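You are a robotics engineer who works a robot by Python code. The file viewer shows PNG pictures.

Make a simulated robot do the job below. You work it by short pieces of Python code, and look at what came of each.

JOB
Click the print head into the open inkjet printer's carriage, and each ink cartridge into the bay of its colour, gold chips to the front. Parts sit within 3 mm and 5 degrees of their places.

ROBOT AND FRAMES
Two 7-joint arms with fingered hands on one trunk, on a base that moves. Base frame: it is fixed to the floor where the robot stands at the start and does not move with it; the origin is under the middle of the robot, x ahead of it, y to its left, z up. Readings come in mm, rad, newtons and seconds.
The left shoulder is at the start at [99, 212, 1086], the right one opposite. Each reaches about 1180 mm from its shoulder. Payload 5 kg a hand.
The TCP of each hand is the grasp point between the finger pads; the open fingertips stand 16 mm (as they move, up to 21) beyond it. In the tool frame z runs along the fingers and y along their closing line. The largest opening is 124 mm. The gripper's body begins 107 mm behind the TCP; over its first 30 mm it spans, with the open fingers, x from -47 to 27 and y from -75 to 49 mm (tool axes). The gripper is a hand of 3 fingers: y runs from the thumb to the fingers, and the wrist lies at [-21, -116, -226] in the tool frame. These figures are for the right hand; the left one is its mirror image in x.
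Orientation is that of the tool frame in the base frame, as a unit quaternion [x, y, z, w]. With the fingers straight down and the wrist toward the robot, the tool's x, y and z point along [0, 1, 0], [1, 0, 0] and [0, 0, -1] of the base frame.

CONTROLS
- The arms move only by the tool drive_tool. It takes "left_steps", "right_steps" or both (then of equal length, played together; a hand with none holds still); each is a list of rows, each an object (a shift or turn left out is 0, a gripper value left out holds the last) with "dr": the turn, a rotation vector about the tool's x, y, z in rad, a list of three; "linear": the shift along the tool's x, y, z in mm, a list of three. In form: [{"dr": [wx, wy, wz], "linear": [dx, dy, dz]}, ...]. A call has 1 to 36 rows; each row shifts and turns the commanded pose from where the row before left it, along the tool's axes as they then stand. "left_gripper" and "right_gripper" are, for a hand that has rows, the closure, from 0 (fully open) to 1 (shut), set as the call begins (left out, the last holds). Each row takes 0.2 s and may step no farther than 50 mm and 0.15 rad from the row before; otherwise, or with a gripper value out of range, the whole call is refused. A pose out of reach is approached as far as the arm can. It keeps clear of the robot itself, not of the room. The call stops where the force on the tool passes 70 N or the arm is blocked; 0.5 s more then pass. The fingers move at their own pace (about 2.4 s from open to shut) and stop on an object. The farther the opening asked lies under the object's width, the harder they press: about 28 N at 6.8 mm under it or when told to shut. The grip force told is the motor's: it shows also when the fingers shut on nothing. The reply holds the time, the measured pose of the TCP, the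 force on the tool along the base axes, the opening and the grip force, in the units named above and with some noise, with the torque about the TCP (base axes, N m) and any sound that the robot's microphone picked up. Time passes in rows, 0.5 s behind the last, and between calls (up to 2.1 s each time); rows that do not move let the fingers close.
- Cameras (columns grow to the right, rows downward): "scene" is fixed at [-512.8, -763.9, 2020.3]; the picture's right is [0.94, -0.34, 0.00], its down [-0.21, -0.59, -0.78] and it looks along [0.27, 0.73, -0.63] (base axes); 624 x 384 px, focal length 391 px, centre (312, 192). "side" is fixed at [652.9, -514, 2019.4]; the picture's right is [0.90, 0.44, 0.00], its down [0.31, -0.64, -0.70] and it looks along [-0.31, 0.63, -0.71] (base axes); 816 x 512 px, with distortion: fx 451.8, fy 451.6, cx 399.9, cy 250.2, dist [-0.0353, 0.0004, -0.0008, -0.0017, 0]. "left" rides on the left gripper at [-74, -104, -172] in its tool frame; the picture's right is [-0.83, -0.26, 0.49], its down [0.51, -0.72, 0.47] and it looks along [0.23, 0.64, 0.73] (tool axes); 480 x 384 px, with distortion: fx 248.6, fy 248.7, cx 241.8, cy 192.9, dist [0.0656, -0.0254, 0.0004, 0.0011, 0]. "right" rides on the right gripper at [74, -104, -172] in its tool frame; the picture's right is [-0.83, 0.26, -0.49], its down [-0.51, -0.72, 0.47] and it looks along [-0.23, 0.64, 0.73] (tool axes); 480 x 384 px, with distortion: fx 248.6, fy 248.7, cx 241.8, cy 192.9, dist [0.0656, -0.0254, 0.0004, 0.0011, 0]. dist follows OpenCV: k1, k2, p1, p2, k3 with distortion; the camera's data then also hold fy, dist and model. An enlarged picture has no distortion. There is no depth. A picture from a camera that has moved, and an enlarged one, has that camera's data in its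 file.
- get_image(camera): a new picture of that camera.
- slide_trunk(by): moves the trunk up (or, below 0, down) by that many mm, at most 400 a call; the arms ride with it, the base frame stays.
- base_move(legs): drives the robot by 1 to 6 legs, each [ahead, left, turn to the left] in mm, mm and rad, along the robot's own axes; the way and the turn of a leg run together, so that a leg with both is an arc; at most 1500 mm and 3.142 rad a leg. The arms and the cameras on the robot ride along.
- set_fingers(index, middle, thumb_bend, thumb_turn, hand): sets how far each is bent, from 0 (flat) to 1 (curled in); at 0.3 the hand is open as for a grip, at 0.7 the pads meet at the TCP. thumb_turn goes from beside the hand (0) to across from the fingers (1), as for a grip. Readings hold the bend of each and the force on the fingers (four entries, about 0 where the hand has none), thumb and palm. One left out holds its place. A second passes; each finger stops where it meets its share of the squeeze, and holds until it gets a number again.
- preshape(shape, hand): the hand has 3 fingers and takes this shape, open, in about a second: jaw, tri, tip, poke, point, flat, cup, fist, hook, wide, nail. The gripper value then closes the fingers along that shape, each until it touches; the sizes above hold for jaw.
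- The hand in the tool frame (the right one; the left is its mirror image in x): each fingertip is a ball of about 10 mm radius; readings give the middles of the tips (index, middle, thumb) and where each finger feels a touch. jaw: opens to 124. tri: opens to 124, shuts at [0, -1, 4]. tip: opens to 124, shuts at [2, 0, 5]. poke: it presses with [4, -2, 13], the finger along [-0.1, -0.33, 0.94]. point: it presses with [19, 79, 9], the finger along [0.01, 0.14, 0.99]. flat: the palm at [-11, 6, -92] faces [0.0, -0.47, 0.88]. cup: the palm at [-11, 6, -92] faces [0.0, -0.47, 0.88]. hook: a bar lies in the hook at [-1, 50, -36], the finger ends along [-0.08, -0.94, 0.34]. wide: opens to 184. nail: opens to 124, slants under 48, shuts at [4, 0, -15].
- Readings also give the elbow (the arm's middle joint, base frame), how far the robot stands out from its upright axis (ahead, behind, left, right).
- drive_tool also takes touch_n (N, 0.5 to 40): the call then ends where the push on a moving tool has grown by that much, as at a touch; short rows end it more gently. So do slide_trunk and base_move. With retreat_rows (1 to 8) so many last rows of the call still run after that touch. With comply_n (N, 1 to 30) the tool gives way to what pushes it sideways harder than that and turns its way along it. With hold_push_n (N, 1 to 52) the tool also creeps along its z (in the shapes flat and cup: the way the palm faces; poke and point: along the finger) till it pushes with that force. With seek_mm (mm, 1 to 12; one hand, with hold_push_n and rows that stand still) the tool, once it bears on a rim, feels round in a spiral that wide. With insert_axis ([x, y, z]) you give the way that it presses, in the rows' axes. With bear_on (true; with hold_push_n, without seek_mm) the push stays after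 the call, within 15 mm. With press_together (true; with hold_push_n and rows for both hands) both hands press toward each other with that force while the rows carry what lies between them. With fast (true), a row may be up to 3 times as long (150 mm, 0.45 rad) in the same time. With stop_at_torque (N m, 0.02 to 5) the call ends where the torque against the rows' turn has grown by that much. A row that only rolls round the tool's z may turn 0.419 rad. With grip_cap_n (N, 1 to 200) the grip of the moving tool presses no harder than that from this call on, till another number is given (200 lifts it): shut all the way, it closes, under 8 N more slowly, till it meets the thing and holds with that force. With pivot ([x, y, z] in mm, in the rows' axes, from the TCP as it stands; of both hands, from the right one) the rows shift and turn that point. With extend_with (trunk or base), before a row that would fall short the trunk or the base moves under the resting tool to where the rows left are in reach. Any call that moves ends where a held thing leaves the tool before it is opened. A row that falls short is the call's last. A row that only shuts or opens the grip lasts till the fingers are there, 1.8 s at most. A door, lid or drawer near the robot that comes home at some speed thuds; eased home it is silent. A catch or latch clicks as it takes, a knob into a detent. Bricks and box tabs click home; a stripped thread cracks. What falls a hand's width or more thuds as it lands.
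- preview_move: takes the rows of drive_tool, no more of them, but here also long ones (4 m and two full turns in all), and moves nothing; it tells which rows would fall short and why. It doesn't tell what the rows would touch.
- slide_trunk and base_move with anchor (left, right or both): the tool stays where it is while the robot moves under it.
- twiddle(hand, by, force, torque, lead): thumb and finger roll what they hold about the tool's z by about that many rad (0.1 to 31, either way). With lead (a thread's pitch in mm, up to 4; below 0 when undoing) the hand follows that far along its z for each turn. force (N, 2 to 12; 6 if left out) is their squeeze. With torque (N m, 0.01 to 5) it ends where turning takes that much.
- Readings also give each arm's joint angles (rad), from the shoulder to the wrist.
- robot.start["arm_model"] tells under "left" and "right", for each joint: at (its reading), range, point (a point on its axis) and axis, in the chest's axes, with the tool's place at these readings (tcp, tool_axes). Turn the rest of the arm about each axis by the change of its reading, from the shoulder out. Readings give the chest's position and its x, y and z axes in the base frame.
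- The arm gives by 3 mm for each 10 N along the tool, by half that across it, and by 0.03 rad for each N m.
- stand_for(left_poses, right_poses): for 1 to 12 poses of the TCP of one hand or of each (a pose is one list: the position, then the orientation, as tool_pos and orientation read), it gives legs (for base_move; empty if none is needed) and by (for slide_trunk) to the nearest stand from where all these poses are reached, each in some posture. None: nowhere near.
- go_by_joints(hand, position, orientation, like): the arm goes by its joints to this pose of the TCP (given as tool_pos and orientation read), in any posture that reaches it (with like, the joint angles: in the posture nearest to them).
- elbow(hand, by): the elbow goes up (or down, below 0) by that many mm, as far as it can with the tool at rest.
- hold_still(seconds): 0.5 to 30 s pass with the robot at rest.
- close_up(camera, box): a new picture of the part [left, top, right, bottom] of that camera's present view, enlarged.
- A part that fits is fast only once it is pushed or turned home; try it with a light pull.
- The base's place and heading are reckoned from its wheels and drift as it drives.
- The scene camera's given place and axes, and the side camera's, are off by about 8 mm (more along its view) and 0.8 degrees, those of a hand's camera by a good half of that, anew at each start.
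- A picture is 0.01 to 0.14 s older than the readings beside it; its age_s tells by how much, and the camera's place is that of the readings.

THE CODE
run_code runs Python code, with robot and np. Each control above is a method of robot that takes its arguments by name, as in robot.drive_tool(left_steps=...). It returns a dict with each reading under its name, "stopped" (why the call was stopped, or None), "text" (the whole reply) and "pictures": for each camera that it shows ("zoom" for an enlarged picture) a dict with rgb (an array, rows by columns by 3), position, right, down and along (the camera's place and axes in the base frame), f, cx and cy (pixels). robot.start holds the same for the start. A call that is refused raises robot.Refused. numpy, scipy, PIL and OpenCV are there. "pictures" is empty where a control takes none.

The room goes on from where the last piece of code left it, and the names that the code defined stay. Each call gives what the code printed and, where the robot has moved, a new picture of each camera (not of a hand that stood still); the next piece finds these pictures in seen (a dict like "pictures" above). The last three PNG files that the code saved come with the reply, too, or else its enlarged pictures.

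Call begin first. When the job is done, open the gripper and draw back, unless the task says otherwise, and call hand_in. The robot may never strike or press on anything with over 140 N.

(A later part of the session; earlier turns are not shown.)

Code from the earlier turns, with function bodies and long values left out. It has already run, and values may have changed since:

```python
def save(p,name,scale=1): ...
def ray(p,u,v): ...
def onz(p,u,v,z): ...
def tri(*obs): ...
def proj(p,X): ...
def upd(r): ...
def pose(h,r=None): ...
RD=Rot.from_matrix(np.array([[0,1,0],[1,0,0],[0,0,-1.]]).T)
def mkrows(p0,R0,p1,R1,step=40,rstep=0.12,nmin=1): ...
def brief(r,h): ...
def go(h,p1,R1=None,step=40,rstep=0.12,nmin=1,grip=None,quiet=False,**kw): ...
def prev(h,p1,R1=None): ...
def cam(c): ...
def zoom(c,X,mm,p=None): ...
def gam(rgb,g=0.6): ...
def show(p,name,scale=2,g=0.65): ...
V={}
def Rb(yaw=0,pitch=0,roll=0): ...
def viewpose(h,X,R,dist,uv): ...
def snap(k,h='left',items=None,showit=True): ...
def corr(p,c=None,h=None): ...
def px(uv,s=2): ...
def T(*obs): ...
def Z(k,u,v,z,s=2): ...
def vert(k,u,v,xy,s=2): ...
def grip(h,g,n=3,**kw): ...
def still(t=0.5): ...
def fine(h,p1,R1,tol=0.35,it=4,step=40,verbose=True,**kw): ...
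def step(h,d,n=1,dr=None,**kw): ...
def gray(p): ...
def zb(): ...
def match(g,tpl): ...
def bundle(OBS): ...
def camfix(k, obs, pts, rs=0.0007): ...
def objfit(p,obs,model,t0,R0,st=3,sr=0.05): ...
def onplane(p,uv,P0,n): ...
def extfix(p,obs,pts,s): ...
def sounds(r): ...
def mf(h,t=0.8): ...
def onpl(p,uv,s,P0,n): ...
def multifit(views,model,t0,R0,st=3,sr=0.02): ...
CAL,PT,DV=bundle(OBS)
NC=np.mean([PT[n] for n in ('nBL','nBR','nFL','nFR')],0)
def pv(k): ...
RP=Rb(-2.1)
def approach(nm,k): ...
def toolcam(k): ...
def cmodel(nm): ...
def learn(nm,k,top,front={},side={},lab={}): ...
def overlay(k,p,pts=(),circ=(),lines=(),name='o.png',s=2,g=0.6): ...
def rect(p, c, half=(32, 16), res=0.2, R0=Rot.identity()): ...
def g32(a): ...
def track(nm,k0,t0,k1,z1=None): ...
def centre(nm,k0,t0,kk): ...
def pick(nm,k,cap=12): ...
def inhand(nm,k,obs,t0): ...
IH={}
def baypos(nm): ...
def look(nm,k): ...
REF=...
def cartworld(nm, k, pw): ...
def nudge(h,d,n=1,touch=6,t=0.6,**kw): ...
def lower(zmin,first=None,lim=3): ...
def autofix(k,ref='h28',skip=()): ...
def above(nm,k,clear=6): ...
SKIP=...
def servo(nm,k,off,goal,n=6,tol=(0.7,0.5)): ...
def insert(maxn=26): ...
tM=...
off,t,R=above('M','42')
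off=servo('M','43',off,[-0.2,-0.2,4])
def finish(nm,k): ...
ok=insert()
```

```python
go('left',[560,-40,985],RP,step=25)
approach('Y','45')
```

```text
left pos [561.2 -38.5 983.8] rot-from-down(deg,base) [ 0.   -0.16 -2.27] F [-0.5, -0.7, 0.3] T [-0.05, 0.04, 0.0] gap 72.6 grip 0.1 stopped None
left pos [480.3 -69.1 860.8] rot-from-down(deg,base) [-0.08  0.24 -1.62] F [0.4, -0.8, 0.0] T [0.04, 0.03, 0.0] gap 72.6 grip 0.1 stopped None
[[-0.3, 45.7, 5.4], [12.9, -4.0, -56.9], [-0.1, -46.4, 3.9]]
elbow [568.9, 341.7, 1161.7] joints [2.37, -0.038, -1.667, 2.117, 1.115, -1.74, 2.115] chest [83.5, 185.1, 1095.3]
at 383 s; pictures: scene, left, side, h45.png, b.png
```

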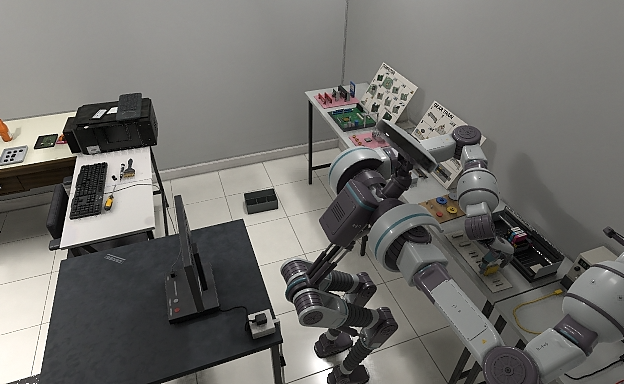

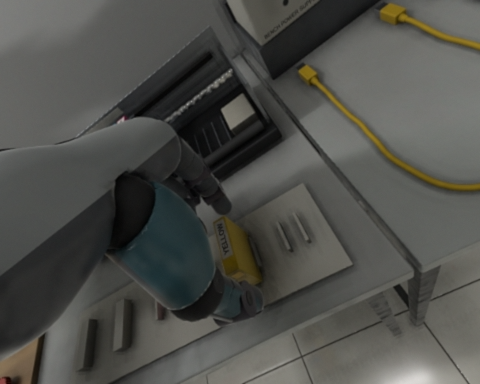

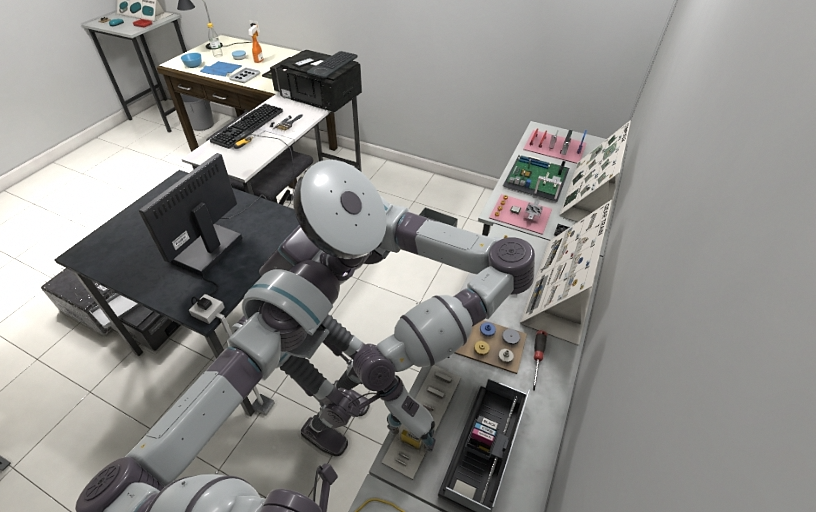

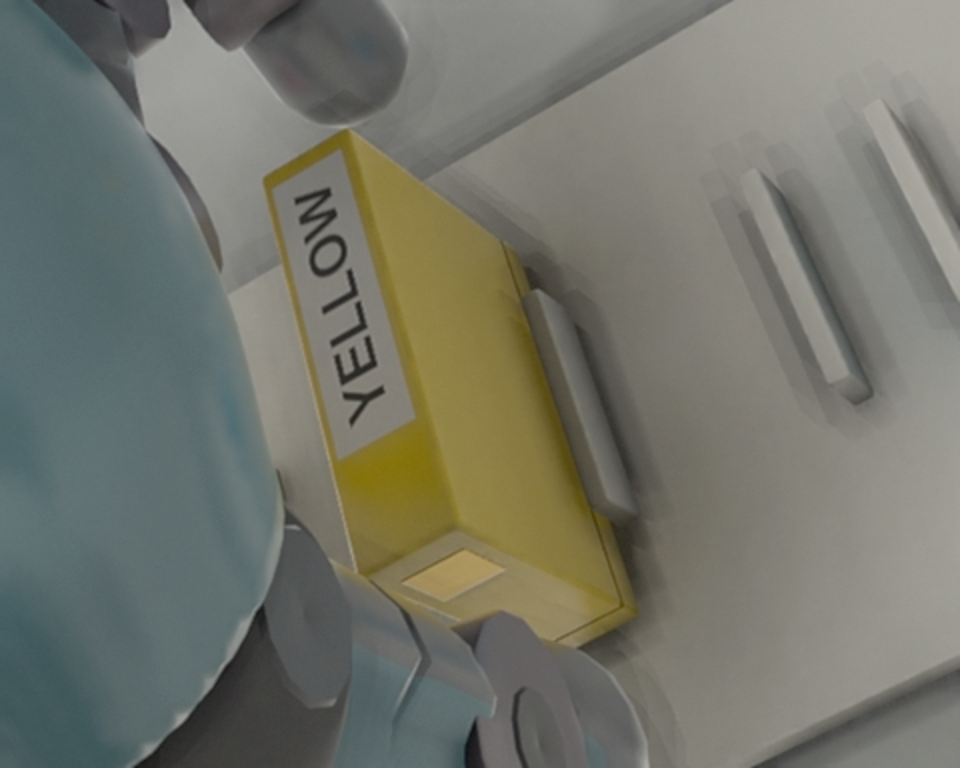

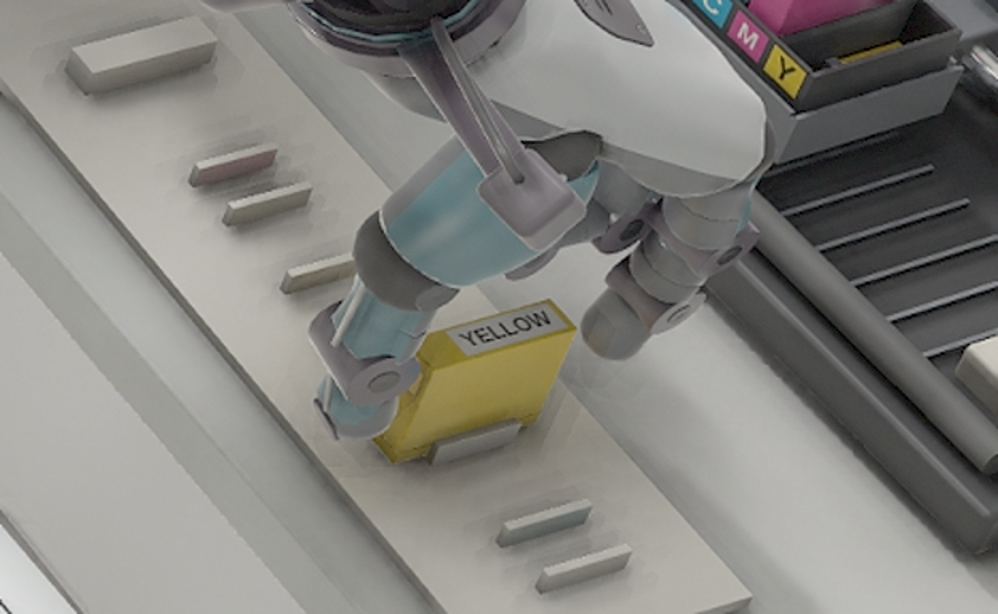

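```python
tY=learn('Y','h45',dict(tBL=(262,180),tBR=(349,128),tFR=(459,525),tFL=(358,574)),
  front=dict(uFR=(621,605),wFR=(638,614)),side=dict(uBR=(501,240)),lab=dict(lBL=(271,189),lBR=(341,148),lFR=(416,418),lFL=(338,460)))
t=centre('Y','h45',tY,'46')
if abs(t[1]+0.25)<1.0 and abs(t[0]+0.7)<1.5:
    pick('Y','47');print(track('Y','h45',tY,'h47'))
```

```text
centre-TCP [-0.01  2.03  5.24] zc 5.91 res 2.1
uFR [-25.7  -6.1 -37.9]; wFR [-25.7  -6.  -42.7]; uBR [ 26.3  -6.2 -38.3]; lBL [23.6  5.5 -0. ]; lBR [23.5 -4.8 -0. ]; lFR [-12.8  -4.7  -0. ]; lFL [-12.6   5.4  -0. ]; elbow [569.5, 346.5, 1160.7] joints [2.37, -0.033, -1.667, 2.124, 1.114, -1.742, 2.115] chest [83.6, 185.0, 1095.3]
now [-0.24 -1.11  5.24]
elbow [570.6, 342.0, 1159.9] joints [2.37, -0.035, -1.667, 2.121, 1.114, -1.74, 2.114] chest [83.6, 185.0, 1095.3]
now [-0.8   0.16  5.24]
left pos [478.8 -67.3 861.7] rot-from-down(deg,base) [ 0.    0.16 -1.62] F [-0.3, 0.8, 0.2] T [-0.01, 0.0, 0.0] gap 45.5 grip 12.1 stopped None
[[-1.8, 31.7, 5.1], [13.5, -1.6, -71.4], [-0.1, -35.8, 3.0]] [[-1.0, 23.7, 4.9], None, [0.1, -28.0, 4.0]] [10.6, 0.0, 0.0, 0.0, 10.7, 0.1]
left pos [479.7 -68.2 878.3] rot-from-down(deg,base) [ 0.    0.16 -1.62] F [-0.4, 0.2, 0.5] T [-0.01, 0.01, -0.03] gap 45.5 grip 11.8 stopped None
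left pos [478.8 -67.6 961.6] rot-from-down(deg,base) [-0.08  0.08 -1.62] F [0.5, -0.7, -0.6] T [0.01, 0.0, 0.03] gap 45.5 grip 12.3 stopped None
elbow [553.5, 351.4, 1239.7] joints [2.525, -0.01, -1.543, 2.093, 1.299, -1.742, 2.053] chest [83.2, 186.1, 1097.3]
[-0.11869829  0.0991428   5.23536474]
at 393 s; pictures: scene, left, side, h47.png, b.png
```

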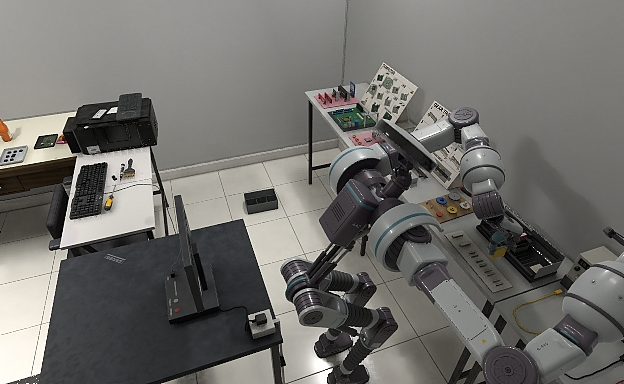

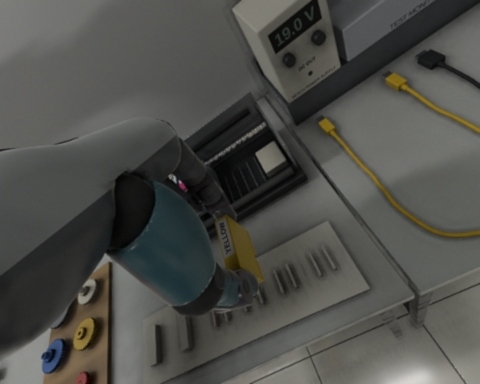

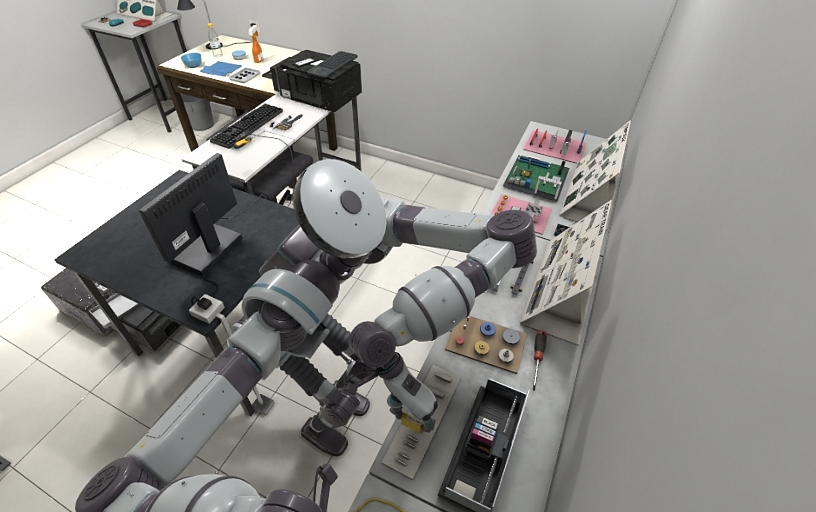

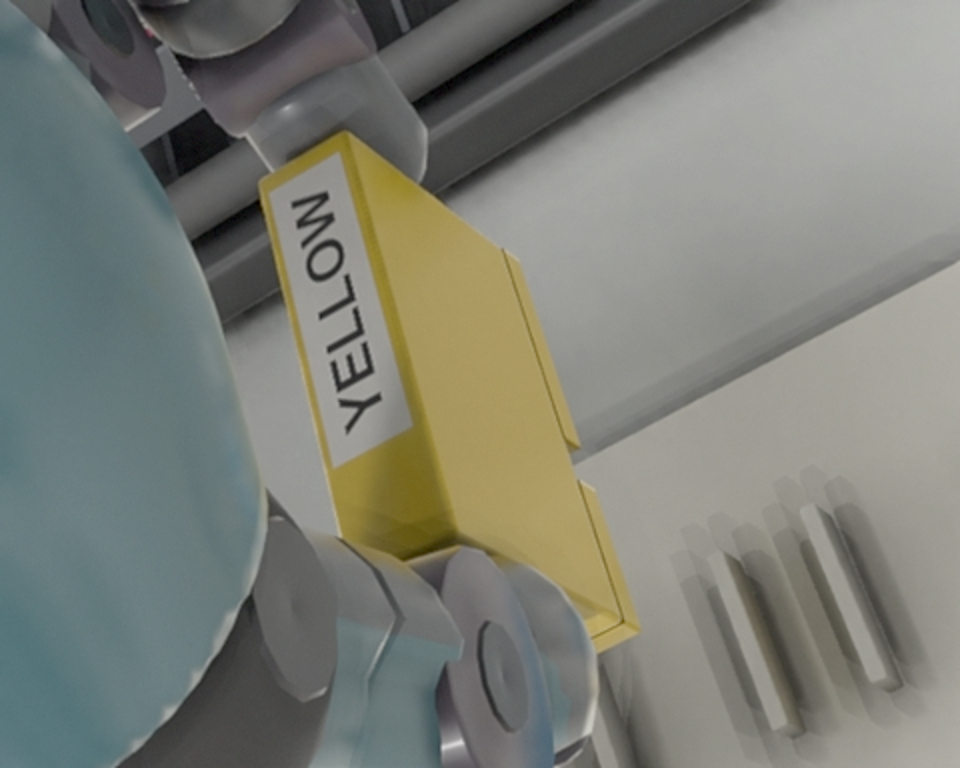

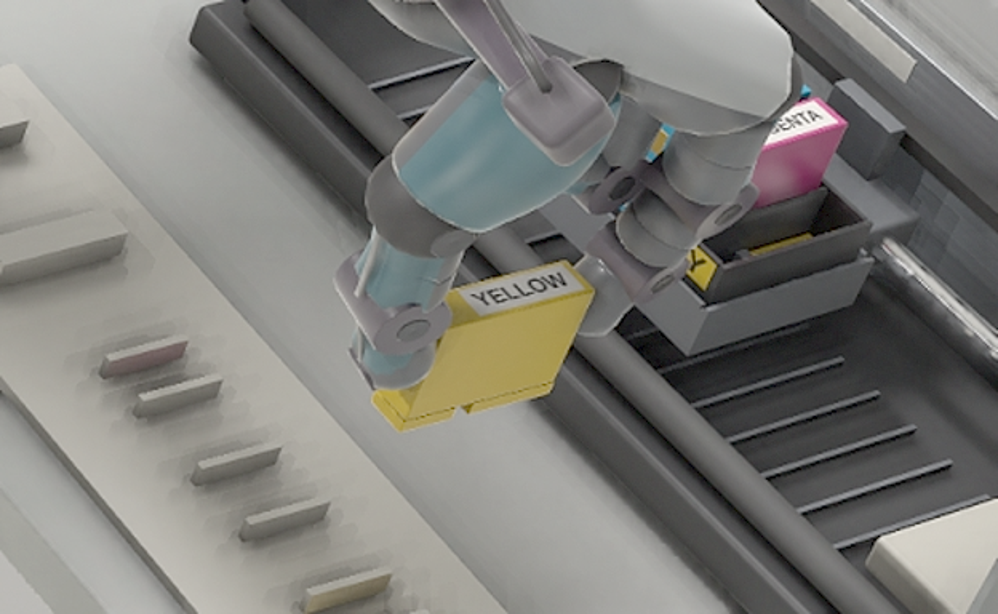

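```python
IH['Y']=inhand('Y','h47',dict(tBL=(258,184),tBR=(346,129),tFR=(457,536),lBL=(268,193),lBR=(338,152),lFR=(412,426),lFL=(333,468),uFR=(623,623),wFR=(639,632),uBR=(502,249)),tY)
R43=dict(nBR=(530,188),cBR=(584,194),bFR=(799,620),LY1=(579,605),LY2=(670,561),LY3=(697,581),LY4=(608,624),LM2=(565,613),LM3=(593,631),LM4=(505,672),dMY=(450,252),YBL=(509,295),YFL=(563,440))
p43=camfix('h43',R43,PT)
X,e=tri((p43,*px((706,269))),(pv('c2'),*px((478,98))),(pv('c14'),*px((586,102))));print(X,e)
for n,uv in dict(r1=(706,269),r2=(783,228),r3=(863,185),r1f=(856,599)).items():
    R43[n]=uv;PT[n]=onz(p43,*px(uv),X[2]);print(n,PT[n].round(1))
REF['h43']=R43
_af=autofix
def autofix(k,ref='h43',skip=()): return _af(k,ref,skip)
SKIP['Y']=('dMY','YBL','YFL')
off,t,R=above('Y','48')
off=servo('Y','49',off,[-0.1,-0.1,4])
look('Y','49')
```

```text
in hand [-0.59 -0.08  5.89] rot [-0.09  0.68 -2.34] res 2.1
h43 camfix [ 0.21  2.65 -0.62] [-0.01  0.01 -0.01] res 4.0
[655.1 -50.9 872.5] [4.5, 1.1, 4.6]
r1 [660.  -49.1 872.5]
r2 [659.9 -62.3 872.5]
r3 [659.9 -75.6 872.5]
r1f [607.6 -48.4 872.5]
tool rot [ 0.13 -0.64  0.42]
elbow [561.9, 438.1, 1223.4] joints [2.492, 0.162, -1.592, 1.881, 1.21, -1.607, 1.721] chest [83.0, 185.4, 1098.7]
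8 pts h48a camfix [ 1.43  1.69 -1.05] [-0.01  0.03 -0.01] res 2.9
bottom offset [ 0.63 -0.34 46.87] top offset [ 0.87 -0.26 90.87] rot [-0.1   0.31 -0.69]
left pos [649.  -26.6 942.3] rot-from-down(deg,base) [ 0.16 -0.16  0.08] F [0.1, 0.2, 1.0] T [-0.01, 0.0, 0.0] gap 45.2 grip 11.8 stopped None
elbow [563.3, 435.7, 1200.9] joints [2.456, 0.157, -1.637, 1.895, 1.159, -1.581, 1.754] chest [82.9, 184.7, 1096.7]
10 pts h48 camfix [0.63 3.34 3.61] [-0.01 -0.01 -0.03] res 4.4
bottom offset [ 3.92 -0.05  2.05] top offset [ 4.18  0.01 46.05] rot [-0.08  0.34 -0.67]
elbow [562.5, 434.7, 1203.3] joints [2.457, 0.159, -1.634, 1.902, 1.162, -1.587, 1.759] chest [82.9, 184.6, 1096.7]
10 pts h49 camfix [1.18 1.89 4.49] [-0.01 -0.   -0.02] res 3.7
bottom offset [0.6  1.02 3.92] top offset [ 0.92  1.07 47.92] rot [-0.07  0.41 -0.51]
elbow [561.9, 433.8, 1204.6] joints [2.457, 0.155, -1.634, 1.902, 1.162, -1.588, 1.761] chest [82.9, 184.6, 1096.7]
9 pts h49 camfix [-0.01  2.96  3.4 ] [-0.01 -0.02 -0.02] res 3.8
bottom offset [-0.29 -0.13  3.87] top offset [ 0.07 -0.   47.87] rot [-0.17  0.47 -0.64]
elbow [561.9, 433.8, 1204.6] joints [2.457, 0.155, -1.634, 1.902, 1.162, -1.588, 1.761] chest [82.9, 184.6, 1096.7]
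at 404 s; pictures: scene, left, side, h49.png, a.png, b.png
```

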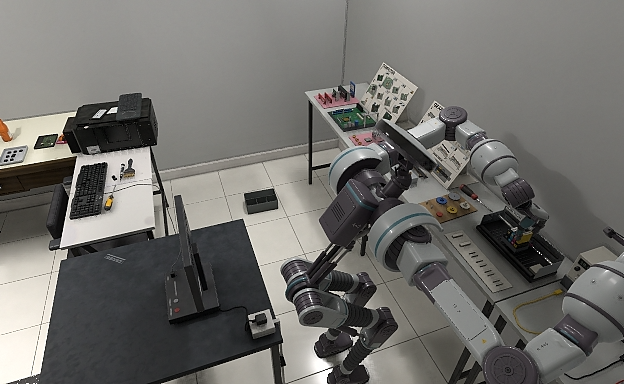

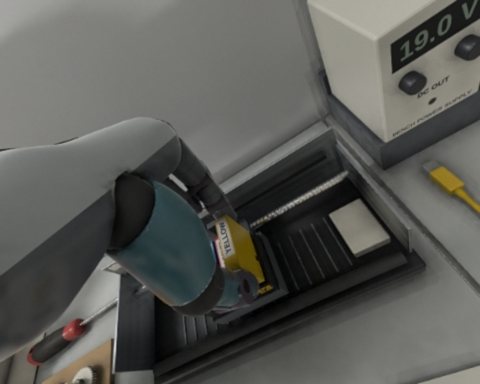

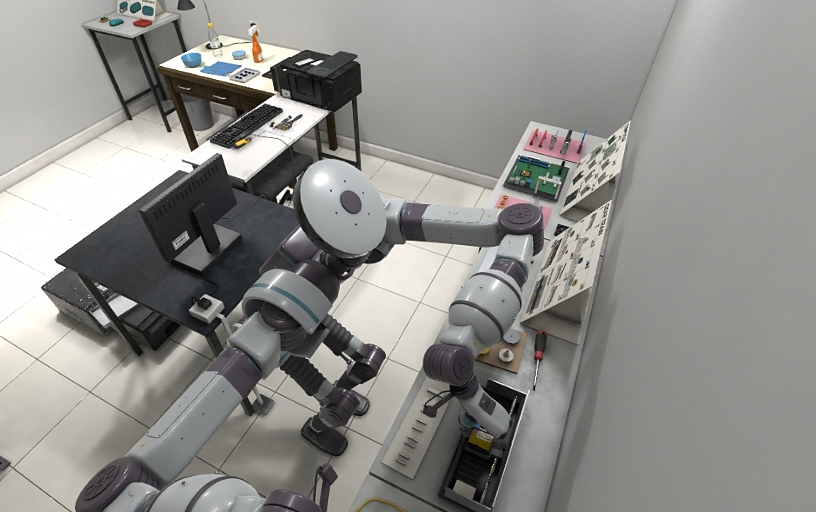

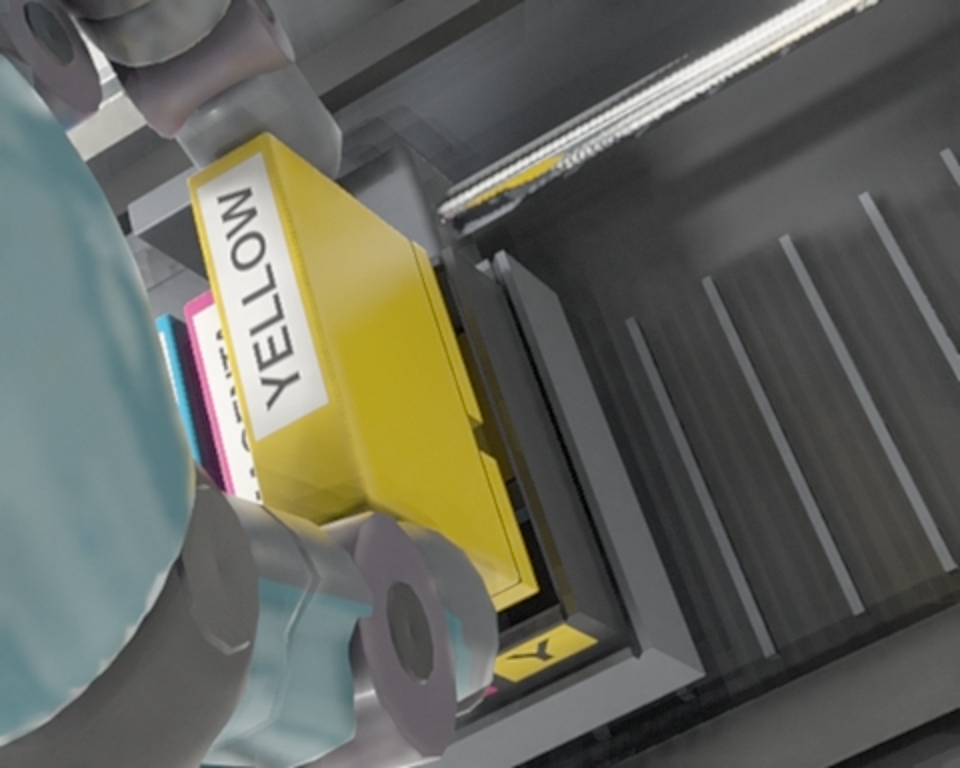

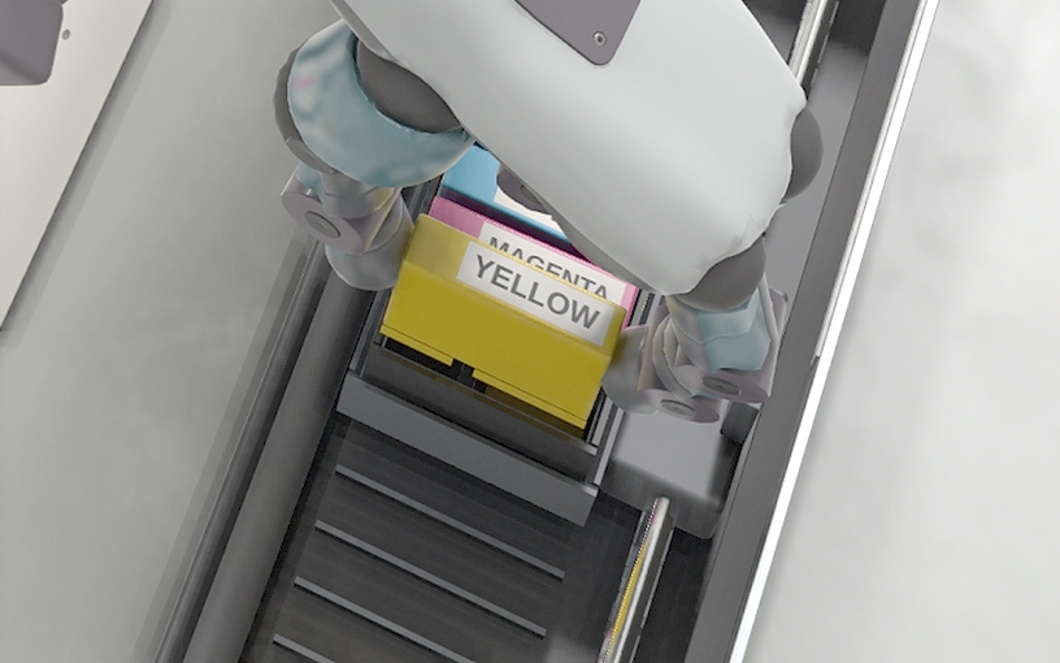

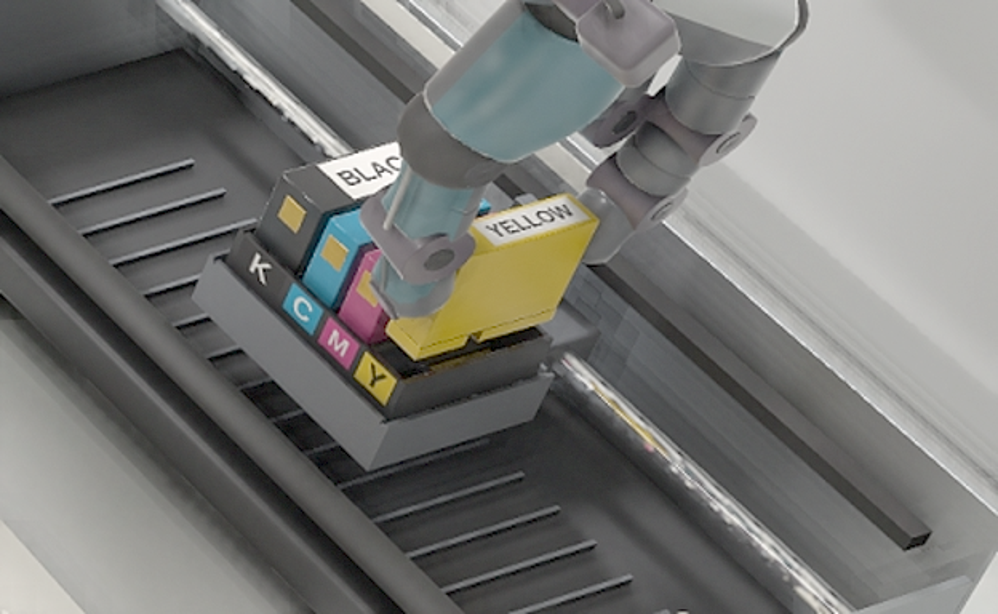

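```python
for n in ('r1','r2','r3','r1f'):REF['h43'].pop(n)
o49=dict(nBR=(449,245),cBR=(504,252),bFR=(705,677),LY2=(566,622),LY3=(599,640),LY4=(513,683),LM3=(498,689))
pw=camfix('h49',o49,PT);off,t,R=cartworld('Y','h49',pw)
pw2=autofix('h49',skip=SKIP['Y']);off2,t,R=cartworld('Y','h49',pw2)
print(pose('left')[0]);REF['h49']=o49
```

```text
h49 camfix [ 0.13  1.44 -0.34] [-0.   -0.01 -0.  ] res 1.6
bottom offset [-1.63 -1.82  7.23] top offset [-1.26 -1.69 51.23] rot [-0.17  0.47 -0.66]
5 pts h49 camfix [ 0.12  1.44 -0.12] [-0.01 -0.   -0.01] res 2.0
bottom offset [-1.51 -1.76  7.06] top offset [-1.14 -1.63 51.06] rot [-0.17  0.48 -0.66]
[644.7 -25.8 941.1]
at 404 s; pictures: none, as the robot has not moved
```

```python
def autofix(k,ref='h49',skip=()): return _af(k,ref,skip)
off=servo('Y','50',off,[-0.3,-0.3,4])
look('Y','50')
```

```text
elbow [564.0, 436.5, 1200.8] joints [2.452, 0.157, -1.637, 1.906, 1.157, -1.587, 1.763] chest [82.9, 184.6, 1096.7]
7 pts h50 camfix [ 0.01  0.32 -0.08] [ 0.01 -0.    0.  ] res 2.9
bottom offset [-1.4  -0.95  4.31] top offset [-1.11 -0.89 48.31] rot [-0.09  0.38 -0.56]
elbow [563.0, 437.4, 1202.1] joints [2.452, 0.161, -1.637, 1.904, 1.155, -1.585, 1.759] chest [82.9, 184.6, 1096.7]
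7 pts h50 camfix [ 0.89  1.32 -0.28] [-0.    0.   -0.01] res 1.4
bottom offset [ 0.05 -0.06  3.78] top offset [ 0.33  0.   47.78] rot [-0.09  0.36 -0.54]
elbow [563.0, 437.4, 1202.1] joints [2.452, 0.161, -1.637, 1.904, 1.155, -1.585, 1.759] chest [82.9, 184.6, 1096.7]
at 408 s; pictures: scene, left, side, h50.png, a.png, b.png
```

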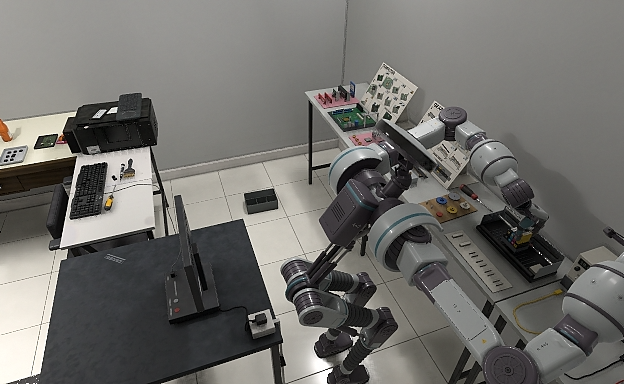

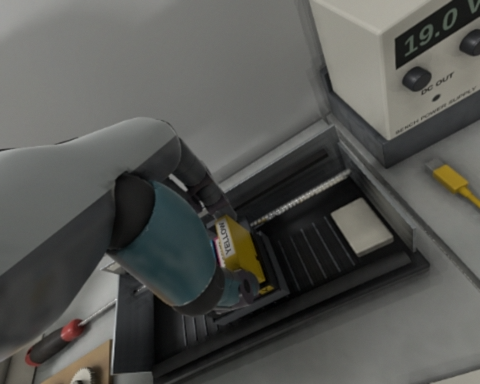

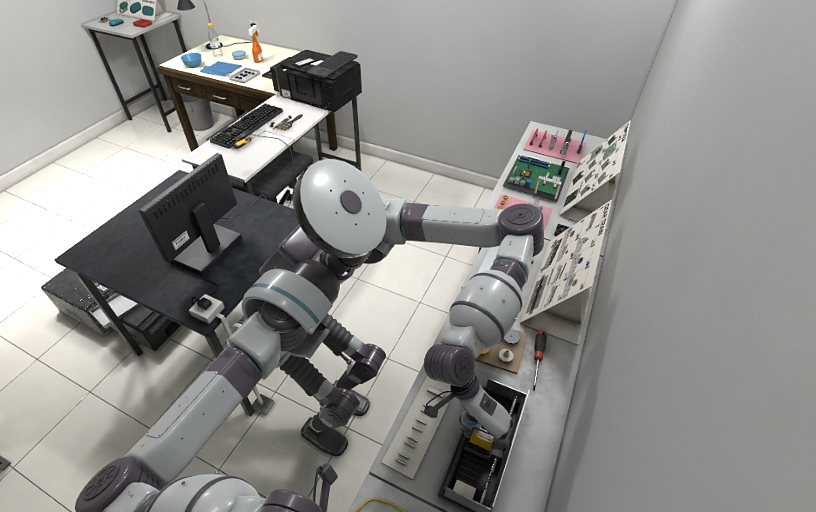

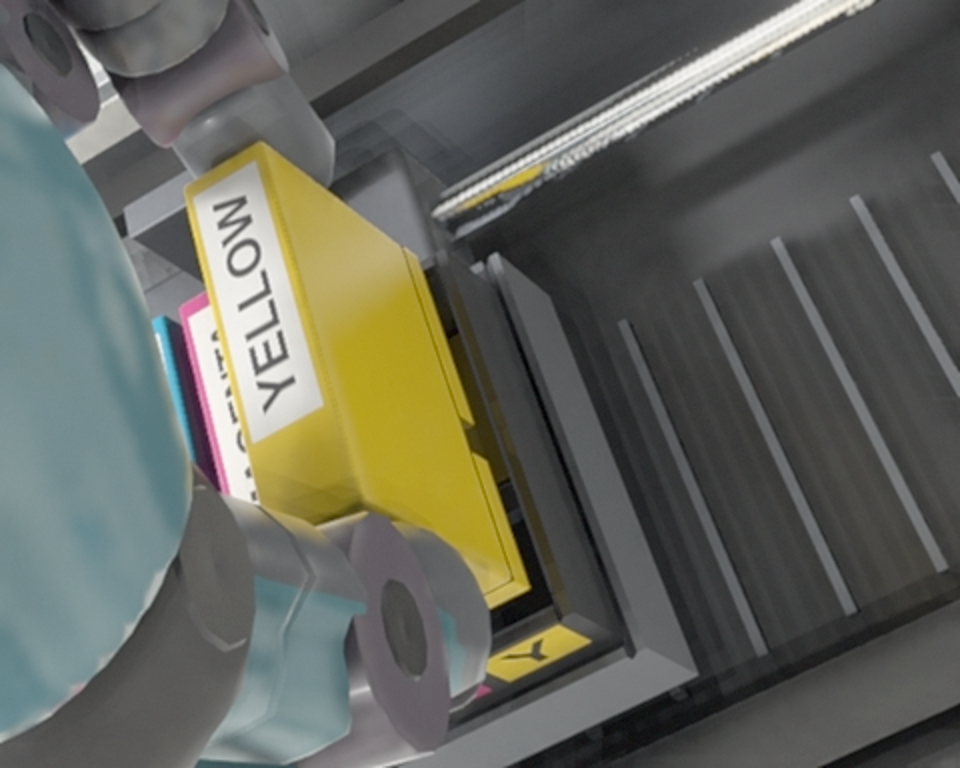

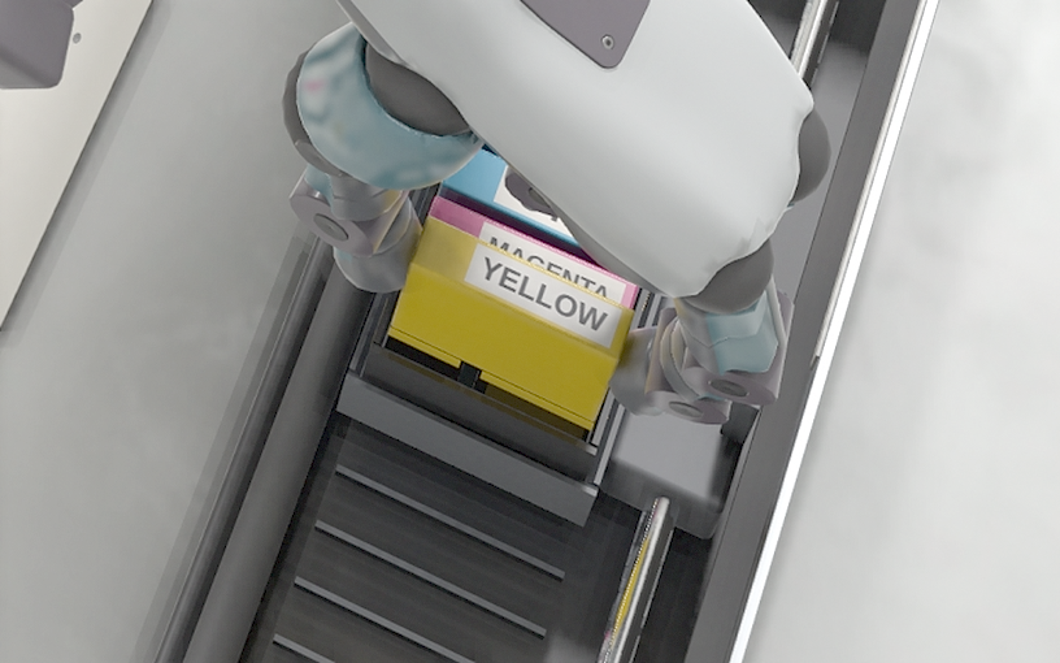

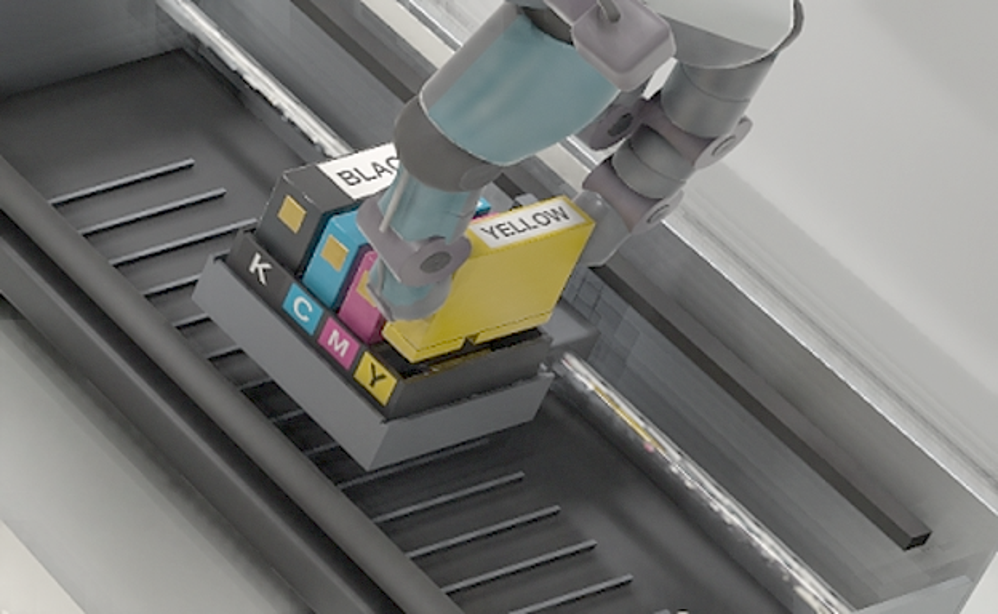

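```python
ok=insert();print(ok)
if ok: finish('Y','51')
else: look('Y','51')
```

```text
F0 [ 0.13  0.23 -0.27]
[ 0.   0.  -2.2] pos [645.8, -24.6, 937.6] F [ 0.17  0.03 -0.22] T [0.0, 0.0, -0.04] ff 11.1 11.2 gap 45.5 [] 
[ 0.   0.  -2.2] pos [646.7, -25.2, 937.0] F [ 0.07  0.29 -0.31] T [0.03, 0.0, 0.0] ff 11.1 11.1 gap 45.7 [] 
[ 0.   0.  -2.2] pos [646.9, -27.0, 933.9] F [-0.16 -0.03 -0.14] T [0.0, 0.01, -0.03] ff 11.0 11.0 gap 45.7 [] 
[ 0.   0.  -2.2] pos [647.3, -25.0, 931.5] F [-1.19  0.74  1.7 ] T [0.02, -0.03, 0.0] ff 11.1 12.0 gap 45.5 [] 
[-0.5  0.  -2.2] pos [645.7, -24.8, 927.7] F [-1.05 -0.22  0.26] T [0.02, 0.02, -0.01] ff 11.0 12.2 gap 45.5 [] 
[-0.5  0.  -2.2] pos [646.7, -25.5, 926.0] F [-0.63  0.27  2.3 ] T [-0.01, 0.03, 0.01] ff 11.5 11.7 gap 45.5 [] 
[ 0.   0.  -2.2] pos [645.9, -25.3, 924.6] F [-0.07  0.13  2.36] T [-0.02, 0.01, 0.03] ff 11.5 11.7 gap 45.5 [] 
[ 0.   0.  -2.2] pos [645.9, -26.3, 921.8] F [0.19 0.31 2.31] T [0.02, 0.0, 0.04] ff 11.7 11.5 gap 45.5 [] 
[ 0.   0.  -1.5] pos [646.4, -24.7, 921.7] F [-0.02  0.25  3.49] T [0.02, 0.01, 0.02] ff 11.9 11.5 gap 45.5 [] 
[ 0.   0.  -1.5] pos [645.2, -24.6, 920.2] F [0.33 0.48 4.72] T [0.02, 0.01, -0.02] ff 12.0 11.4 gap 45.5 [] 
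[ 0.   0.  -1.5] pos [645.4, -24.7, 920.4] F [0.75 0.27 6.18] T [-0.02, 0.01, 0.01] ff 12.2 11.4 gap 45.7 [] 
[ 0.   0.  -1.5] pos [645.8, -24.8, 919.5] F [1.08 0.23 7.06] T [0.01, -0.01, 0.06] ff 12.4 11.5 gap 45.7 [] 
[ 0.   0.  -1.5] pos [646.4, -24.9, 920.5] F [1.07 0.61 9.02] T [-0.01, -0.02, 0.0] ff 12.8 11.6 gap 45.8 [] 
[ 0.   0.  -1.5] pos [645.5, -25.9, 915.7] F [1.21 0.28 6.85] T [0.02, 0.02, -0.01] ff 12.8 11.6 gap 45.8 ['heard: snap'] 
True
[ 0.   0.  -1.2] pos [646.2, -24.8, 915.4] F [3.11 0.5  8.58] T [0.03, -0.02, -0.02] ff 13.8 10.9 gap 45.9 [] 
[0.  0.  1.5] pos [646.3, -25.0, 915.6] F [2.1  1.4  4.94] T [0.02, -0.02, -0.03] ff 13.1 11.1 gap 46.0 [] 
[0.  0.  1.5] pos [646.4, -24.8, 915.8] F [1.06 0.41 3.02] T [0.02, -0.03, -0.02] ff 12.6 11.5 gap 46.0 [] 
[0. 0. 1.] pos [646.0, -25.1, 916.2] F [1.39 1.61 0.78] T [0.01, -0.03, 0.0] ff 12.4 11.1 gap 45.5 [] 
[0. 0. 1.] pos [645.8, -24.9, 916.5] F [ 2.31  1.2  -1.37] T [-0.03, -0.01, -0.01] ff 12.7 10.1 gap 45.4 [] 
[0. 0. 1.] pos [646.6, -26.1, 917.1] F [ 1.54  1.81 -3.77] T [-0.04, 0.0, 0.01] ff 11.7 10.4 gap 45.7 [] 
[ 0.   0.  -1.8] pos [646.5, -25.8, 916.8] F [ 2.64  0.35 -1.58] T [0.04, -0.01, -0.03] ff 12.5 10.1 gap 45.7 [] 
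left pos [645.3 -25.6 914.8] rot-from-down(deg,base) [ 0.08 -0.24  0.  ] F [0.7, -0.2, 0.4] T [0.0, 0.0, -0.03] gap 66.5 grip 0.0 stopped None
[]
left pos [646.2 -25.1 939.7] rot-from-down(deg,base) [ 0.   -0.32  0.  ] F [0.8, 0.0, 0.9] T [0.04, 0.01, 0.01] gap 66.5 grip 0.0 stopped None
[]
elbow [559.9, 437.0, 1216.7] joints [2.484, 0.162, -1.607, 1.894, 1.197, -1.6, 1.738] chest [81.8, 185.6, 1099.6]
at 441 s; pictures: scene, left, side, h51.png, a.png, b.png
```

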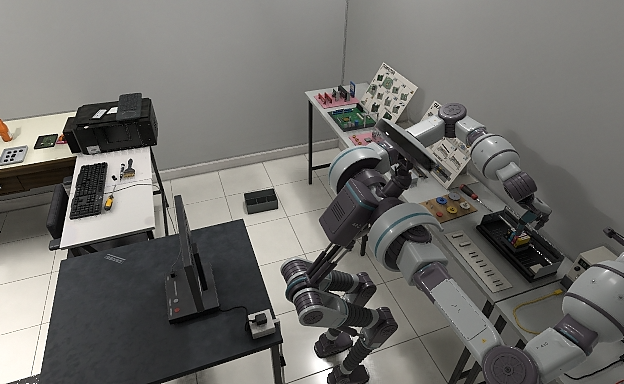

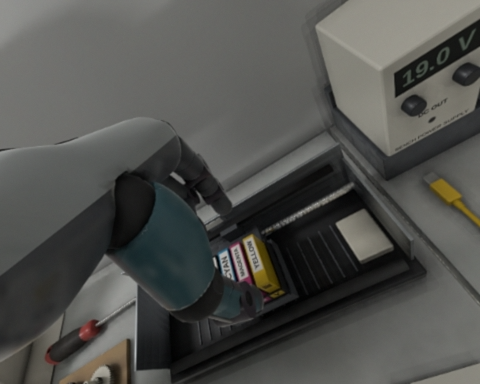

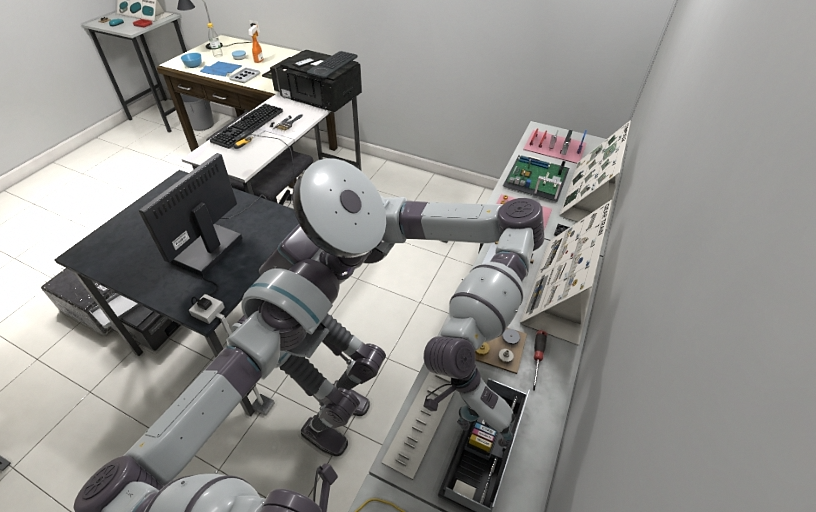

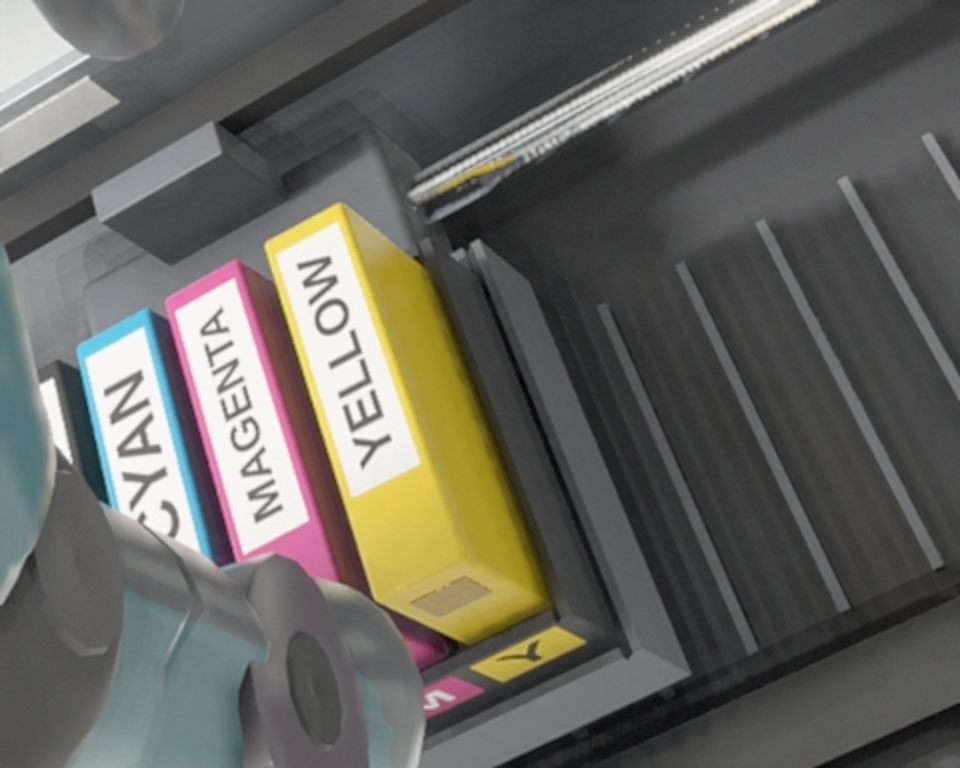

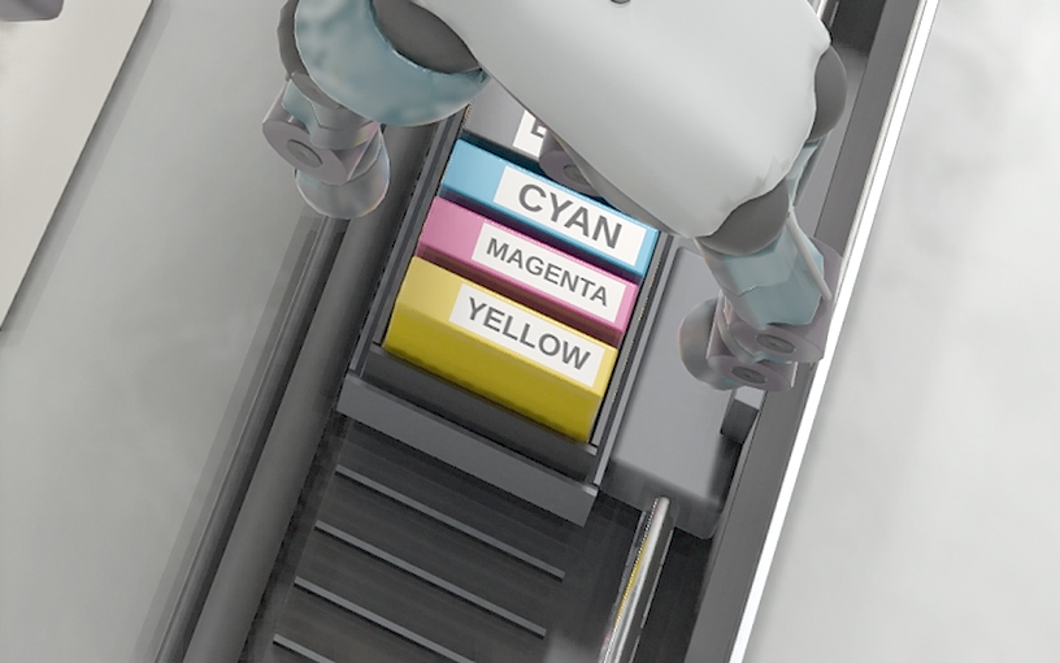

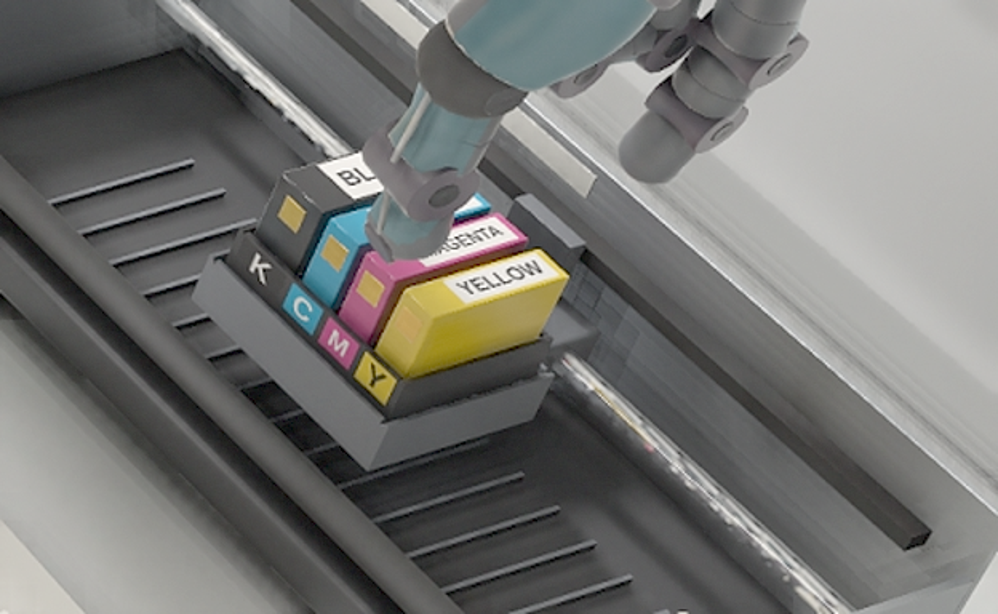

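```python
go('left',[600,-10,1000],RD,step=20)
go('left',[540,90,985],RD,step=25)
upd(robot.preshape(shape='jaw',hand='left'));grip('left',0.0,5)
snap('52',items=[('h',NC+[0,0,8],130)])
go('left',[560,220,1080],Rb(-15),step=30)
still(2)
V['s52']=zoom('side',NC+[0,0,10],130);show(V['s52'],'a.png',1.3,0.65)
V['e52']=zoom('scene',NC+[0,0,5],130);show(V['e52'],'b.png',1.6,0.6)
```

```text
left pos [ 599.    -9.6 1001.6] rot-from-down(deg,base) [ 0.08 -0.41  0.16] F [-0.7, 0.3, -0.3] T [-0.02, 0.02, -0.01] gap 71.5 grip 0.1 stopped None
left pos [541.9  86.9 983.5] rot-from-down(deg,base) [-0.16 -0.16  0.  ] F [0.0, 0.3, 1.1] T [0.01, 0.0, 0.0] gap 71.5 grip 0.0 stopped None
elbow [531.5, 536.9, 1235.4] joints [2.527, 0.375, -1.545, 2.274, 1.285, -1.695, 1.881] chest [83.2, 186.4, 1099.2]
left pos [ 559.6  220.  1079.6] rot-from-down(deg,base) [  0.    -0.16 -14.95] F [-0.2, 0.0, 0.2] T [-0.04, -0.05, -0.02] gap 115.8 grip 0.0 stopped None
at 451 s; pictures: scene, left, side, h52.png, a.png, b.png
```

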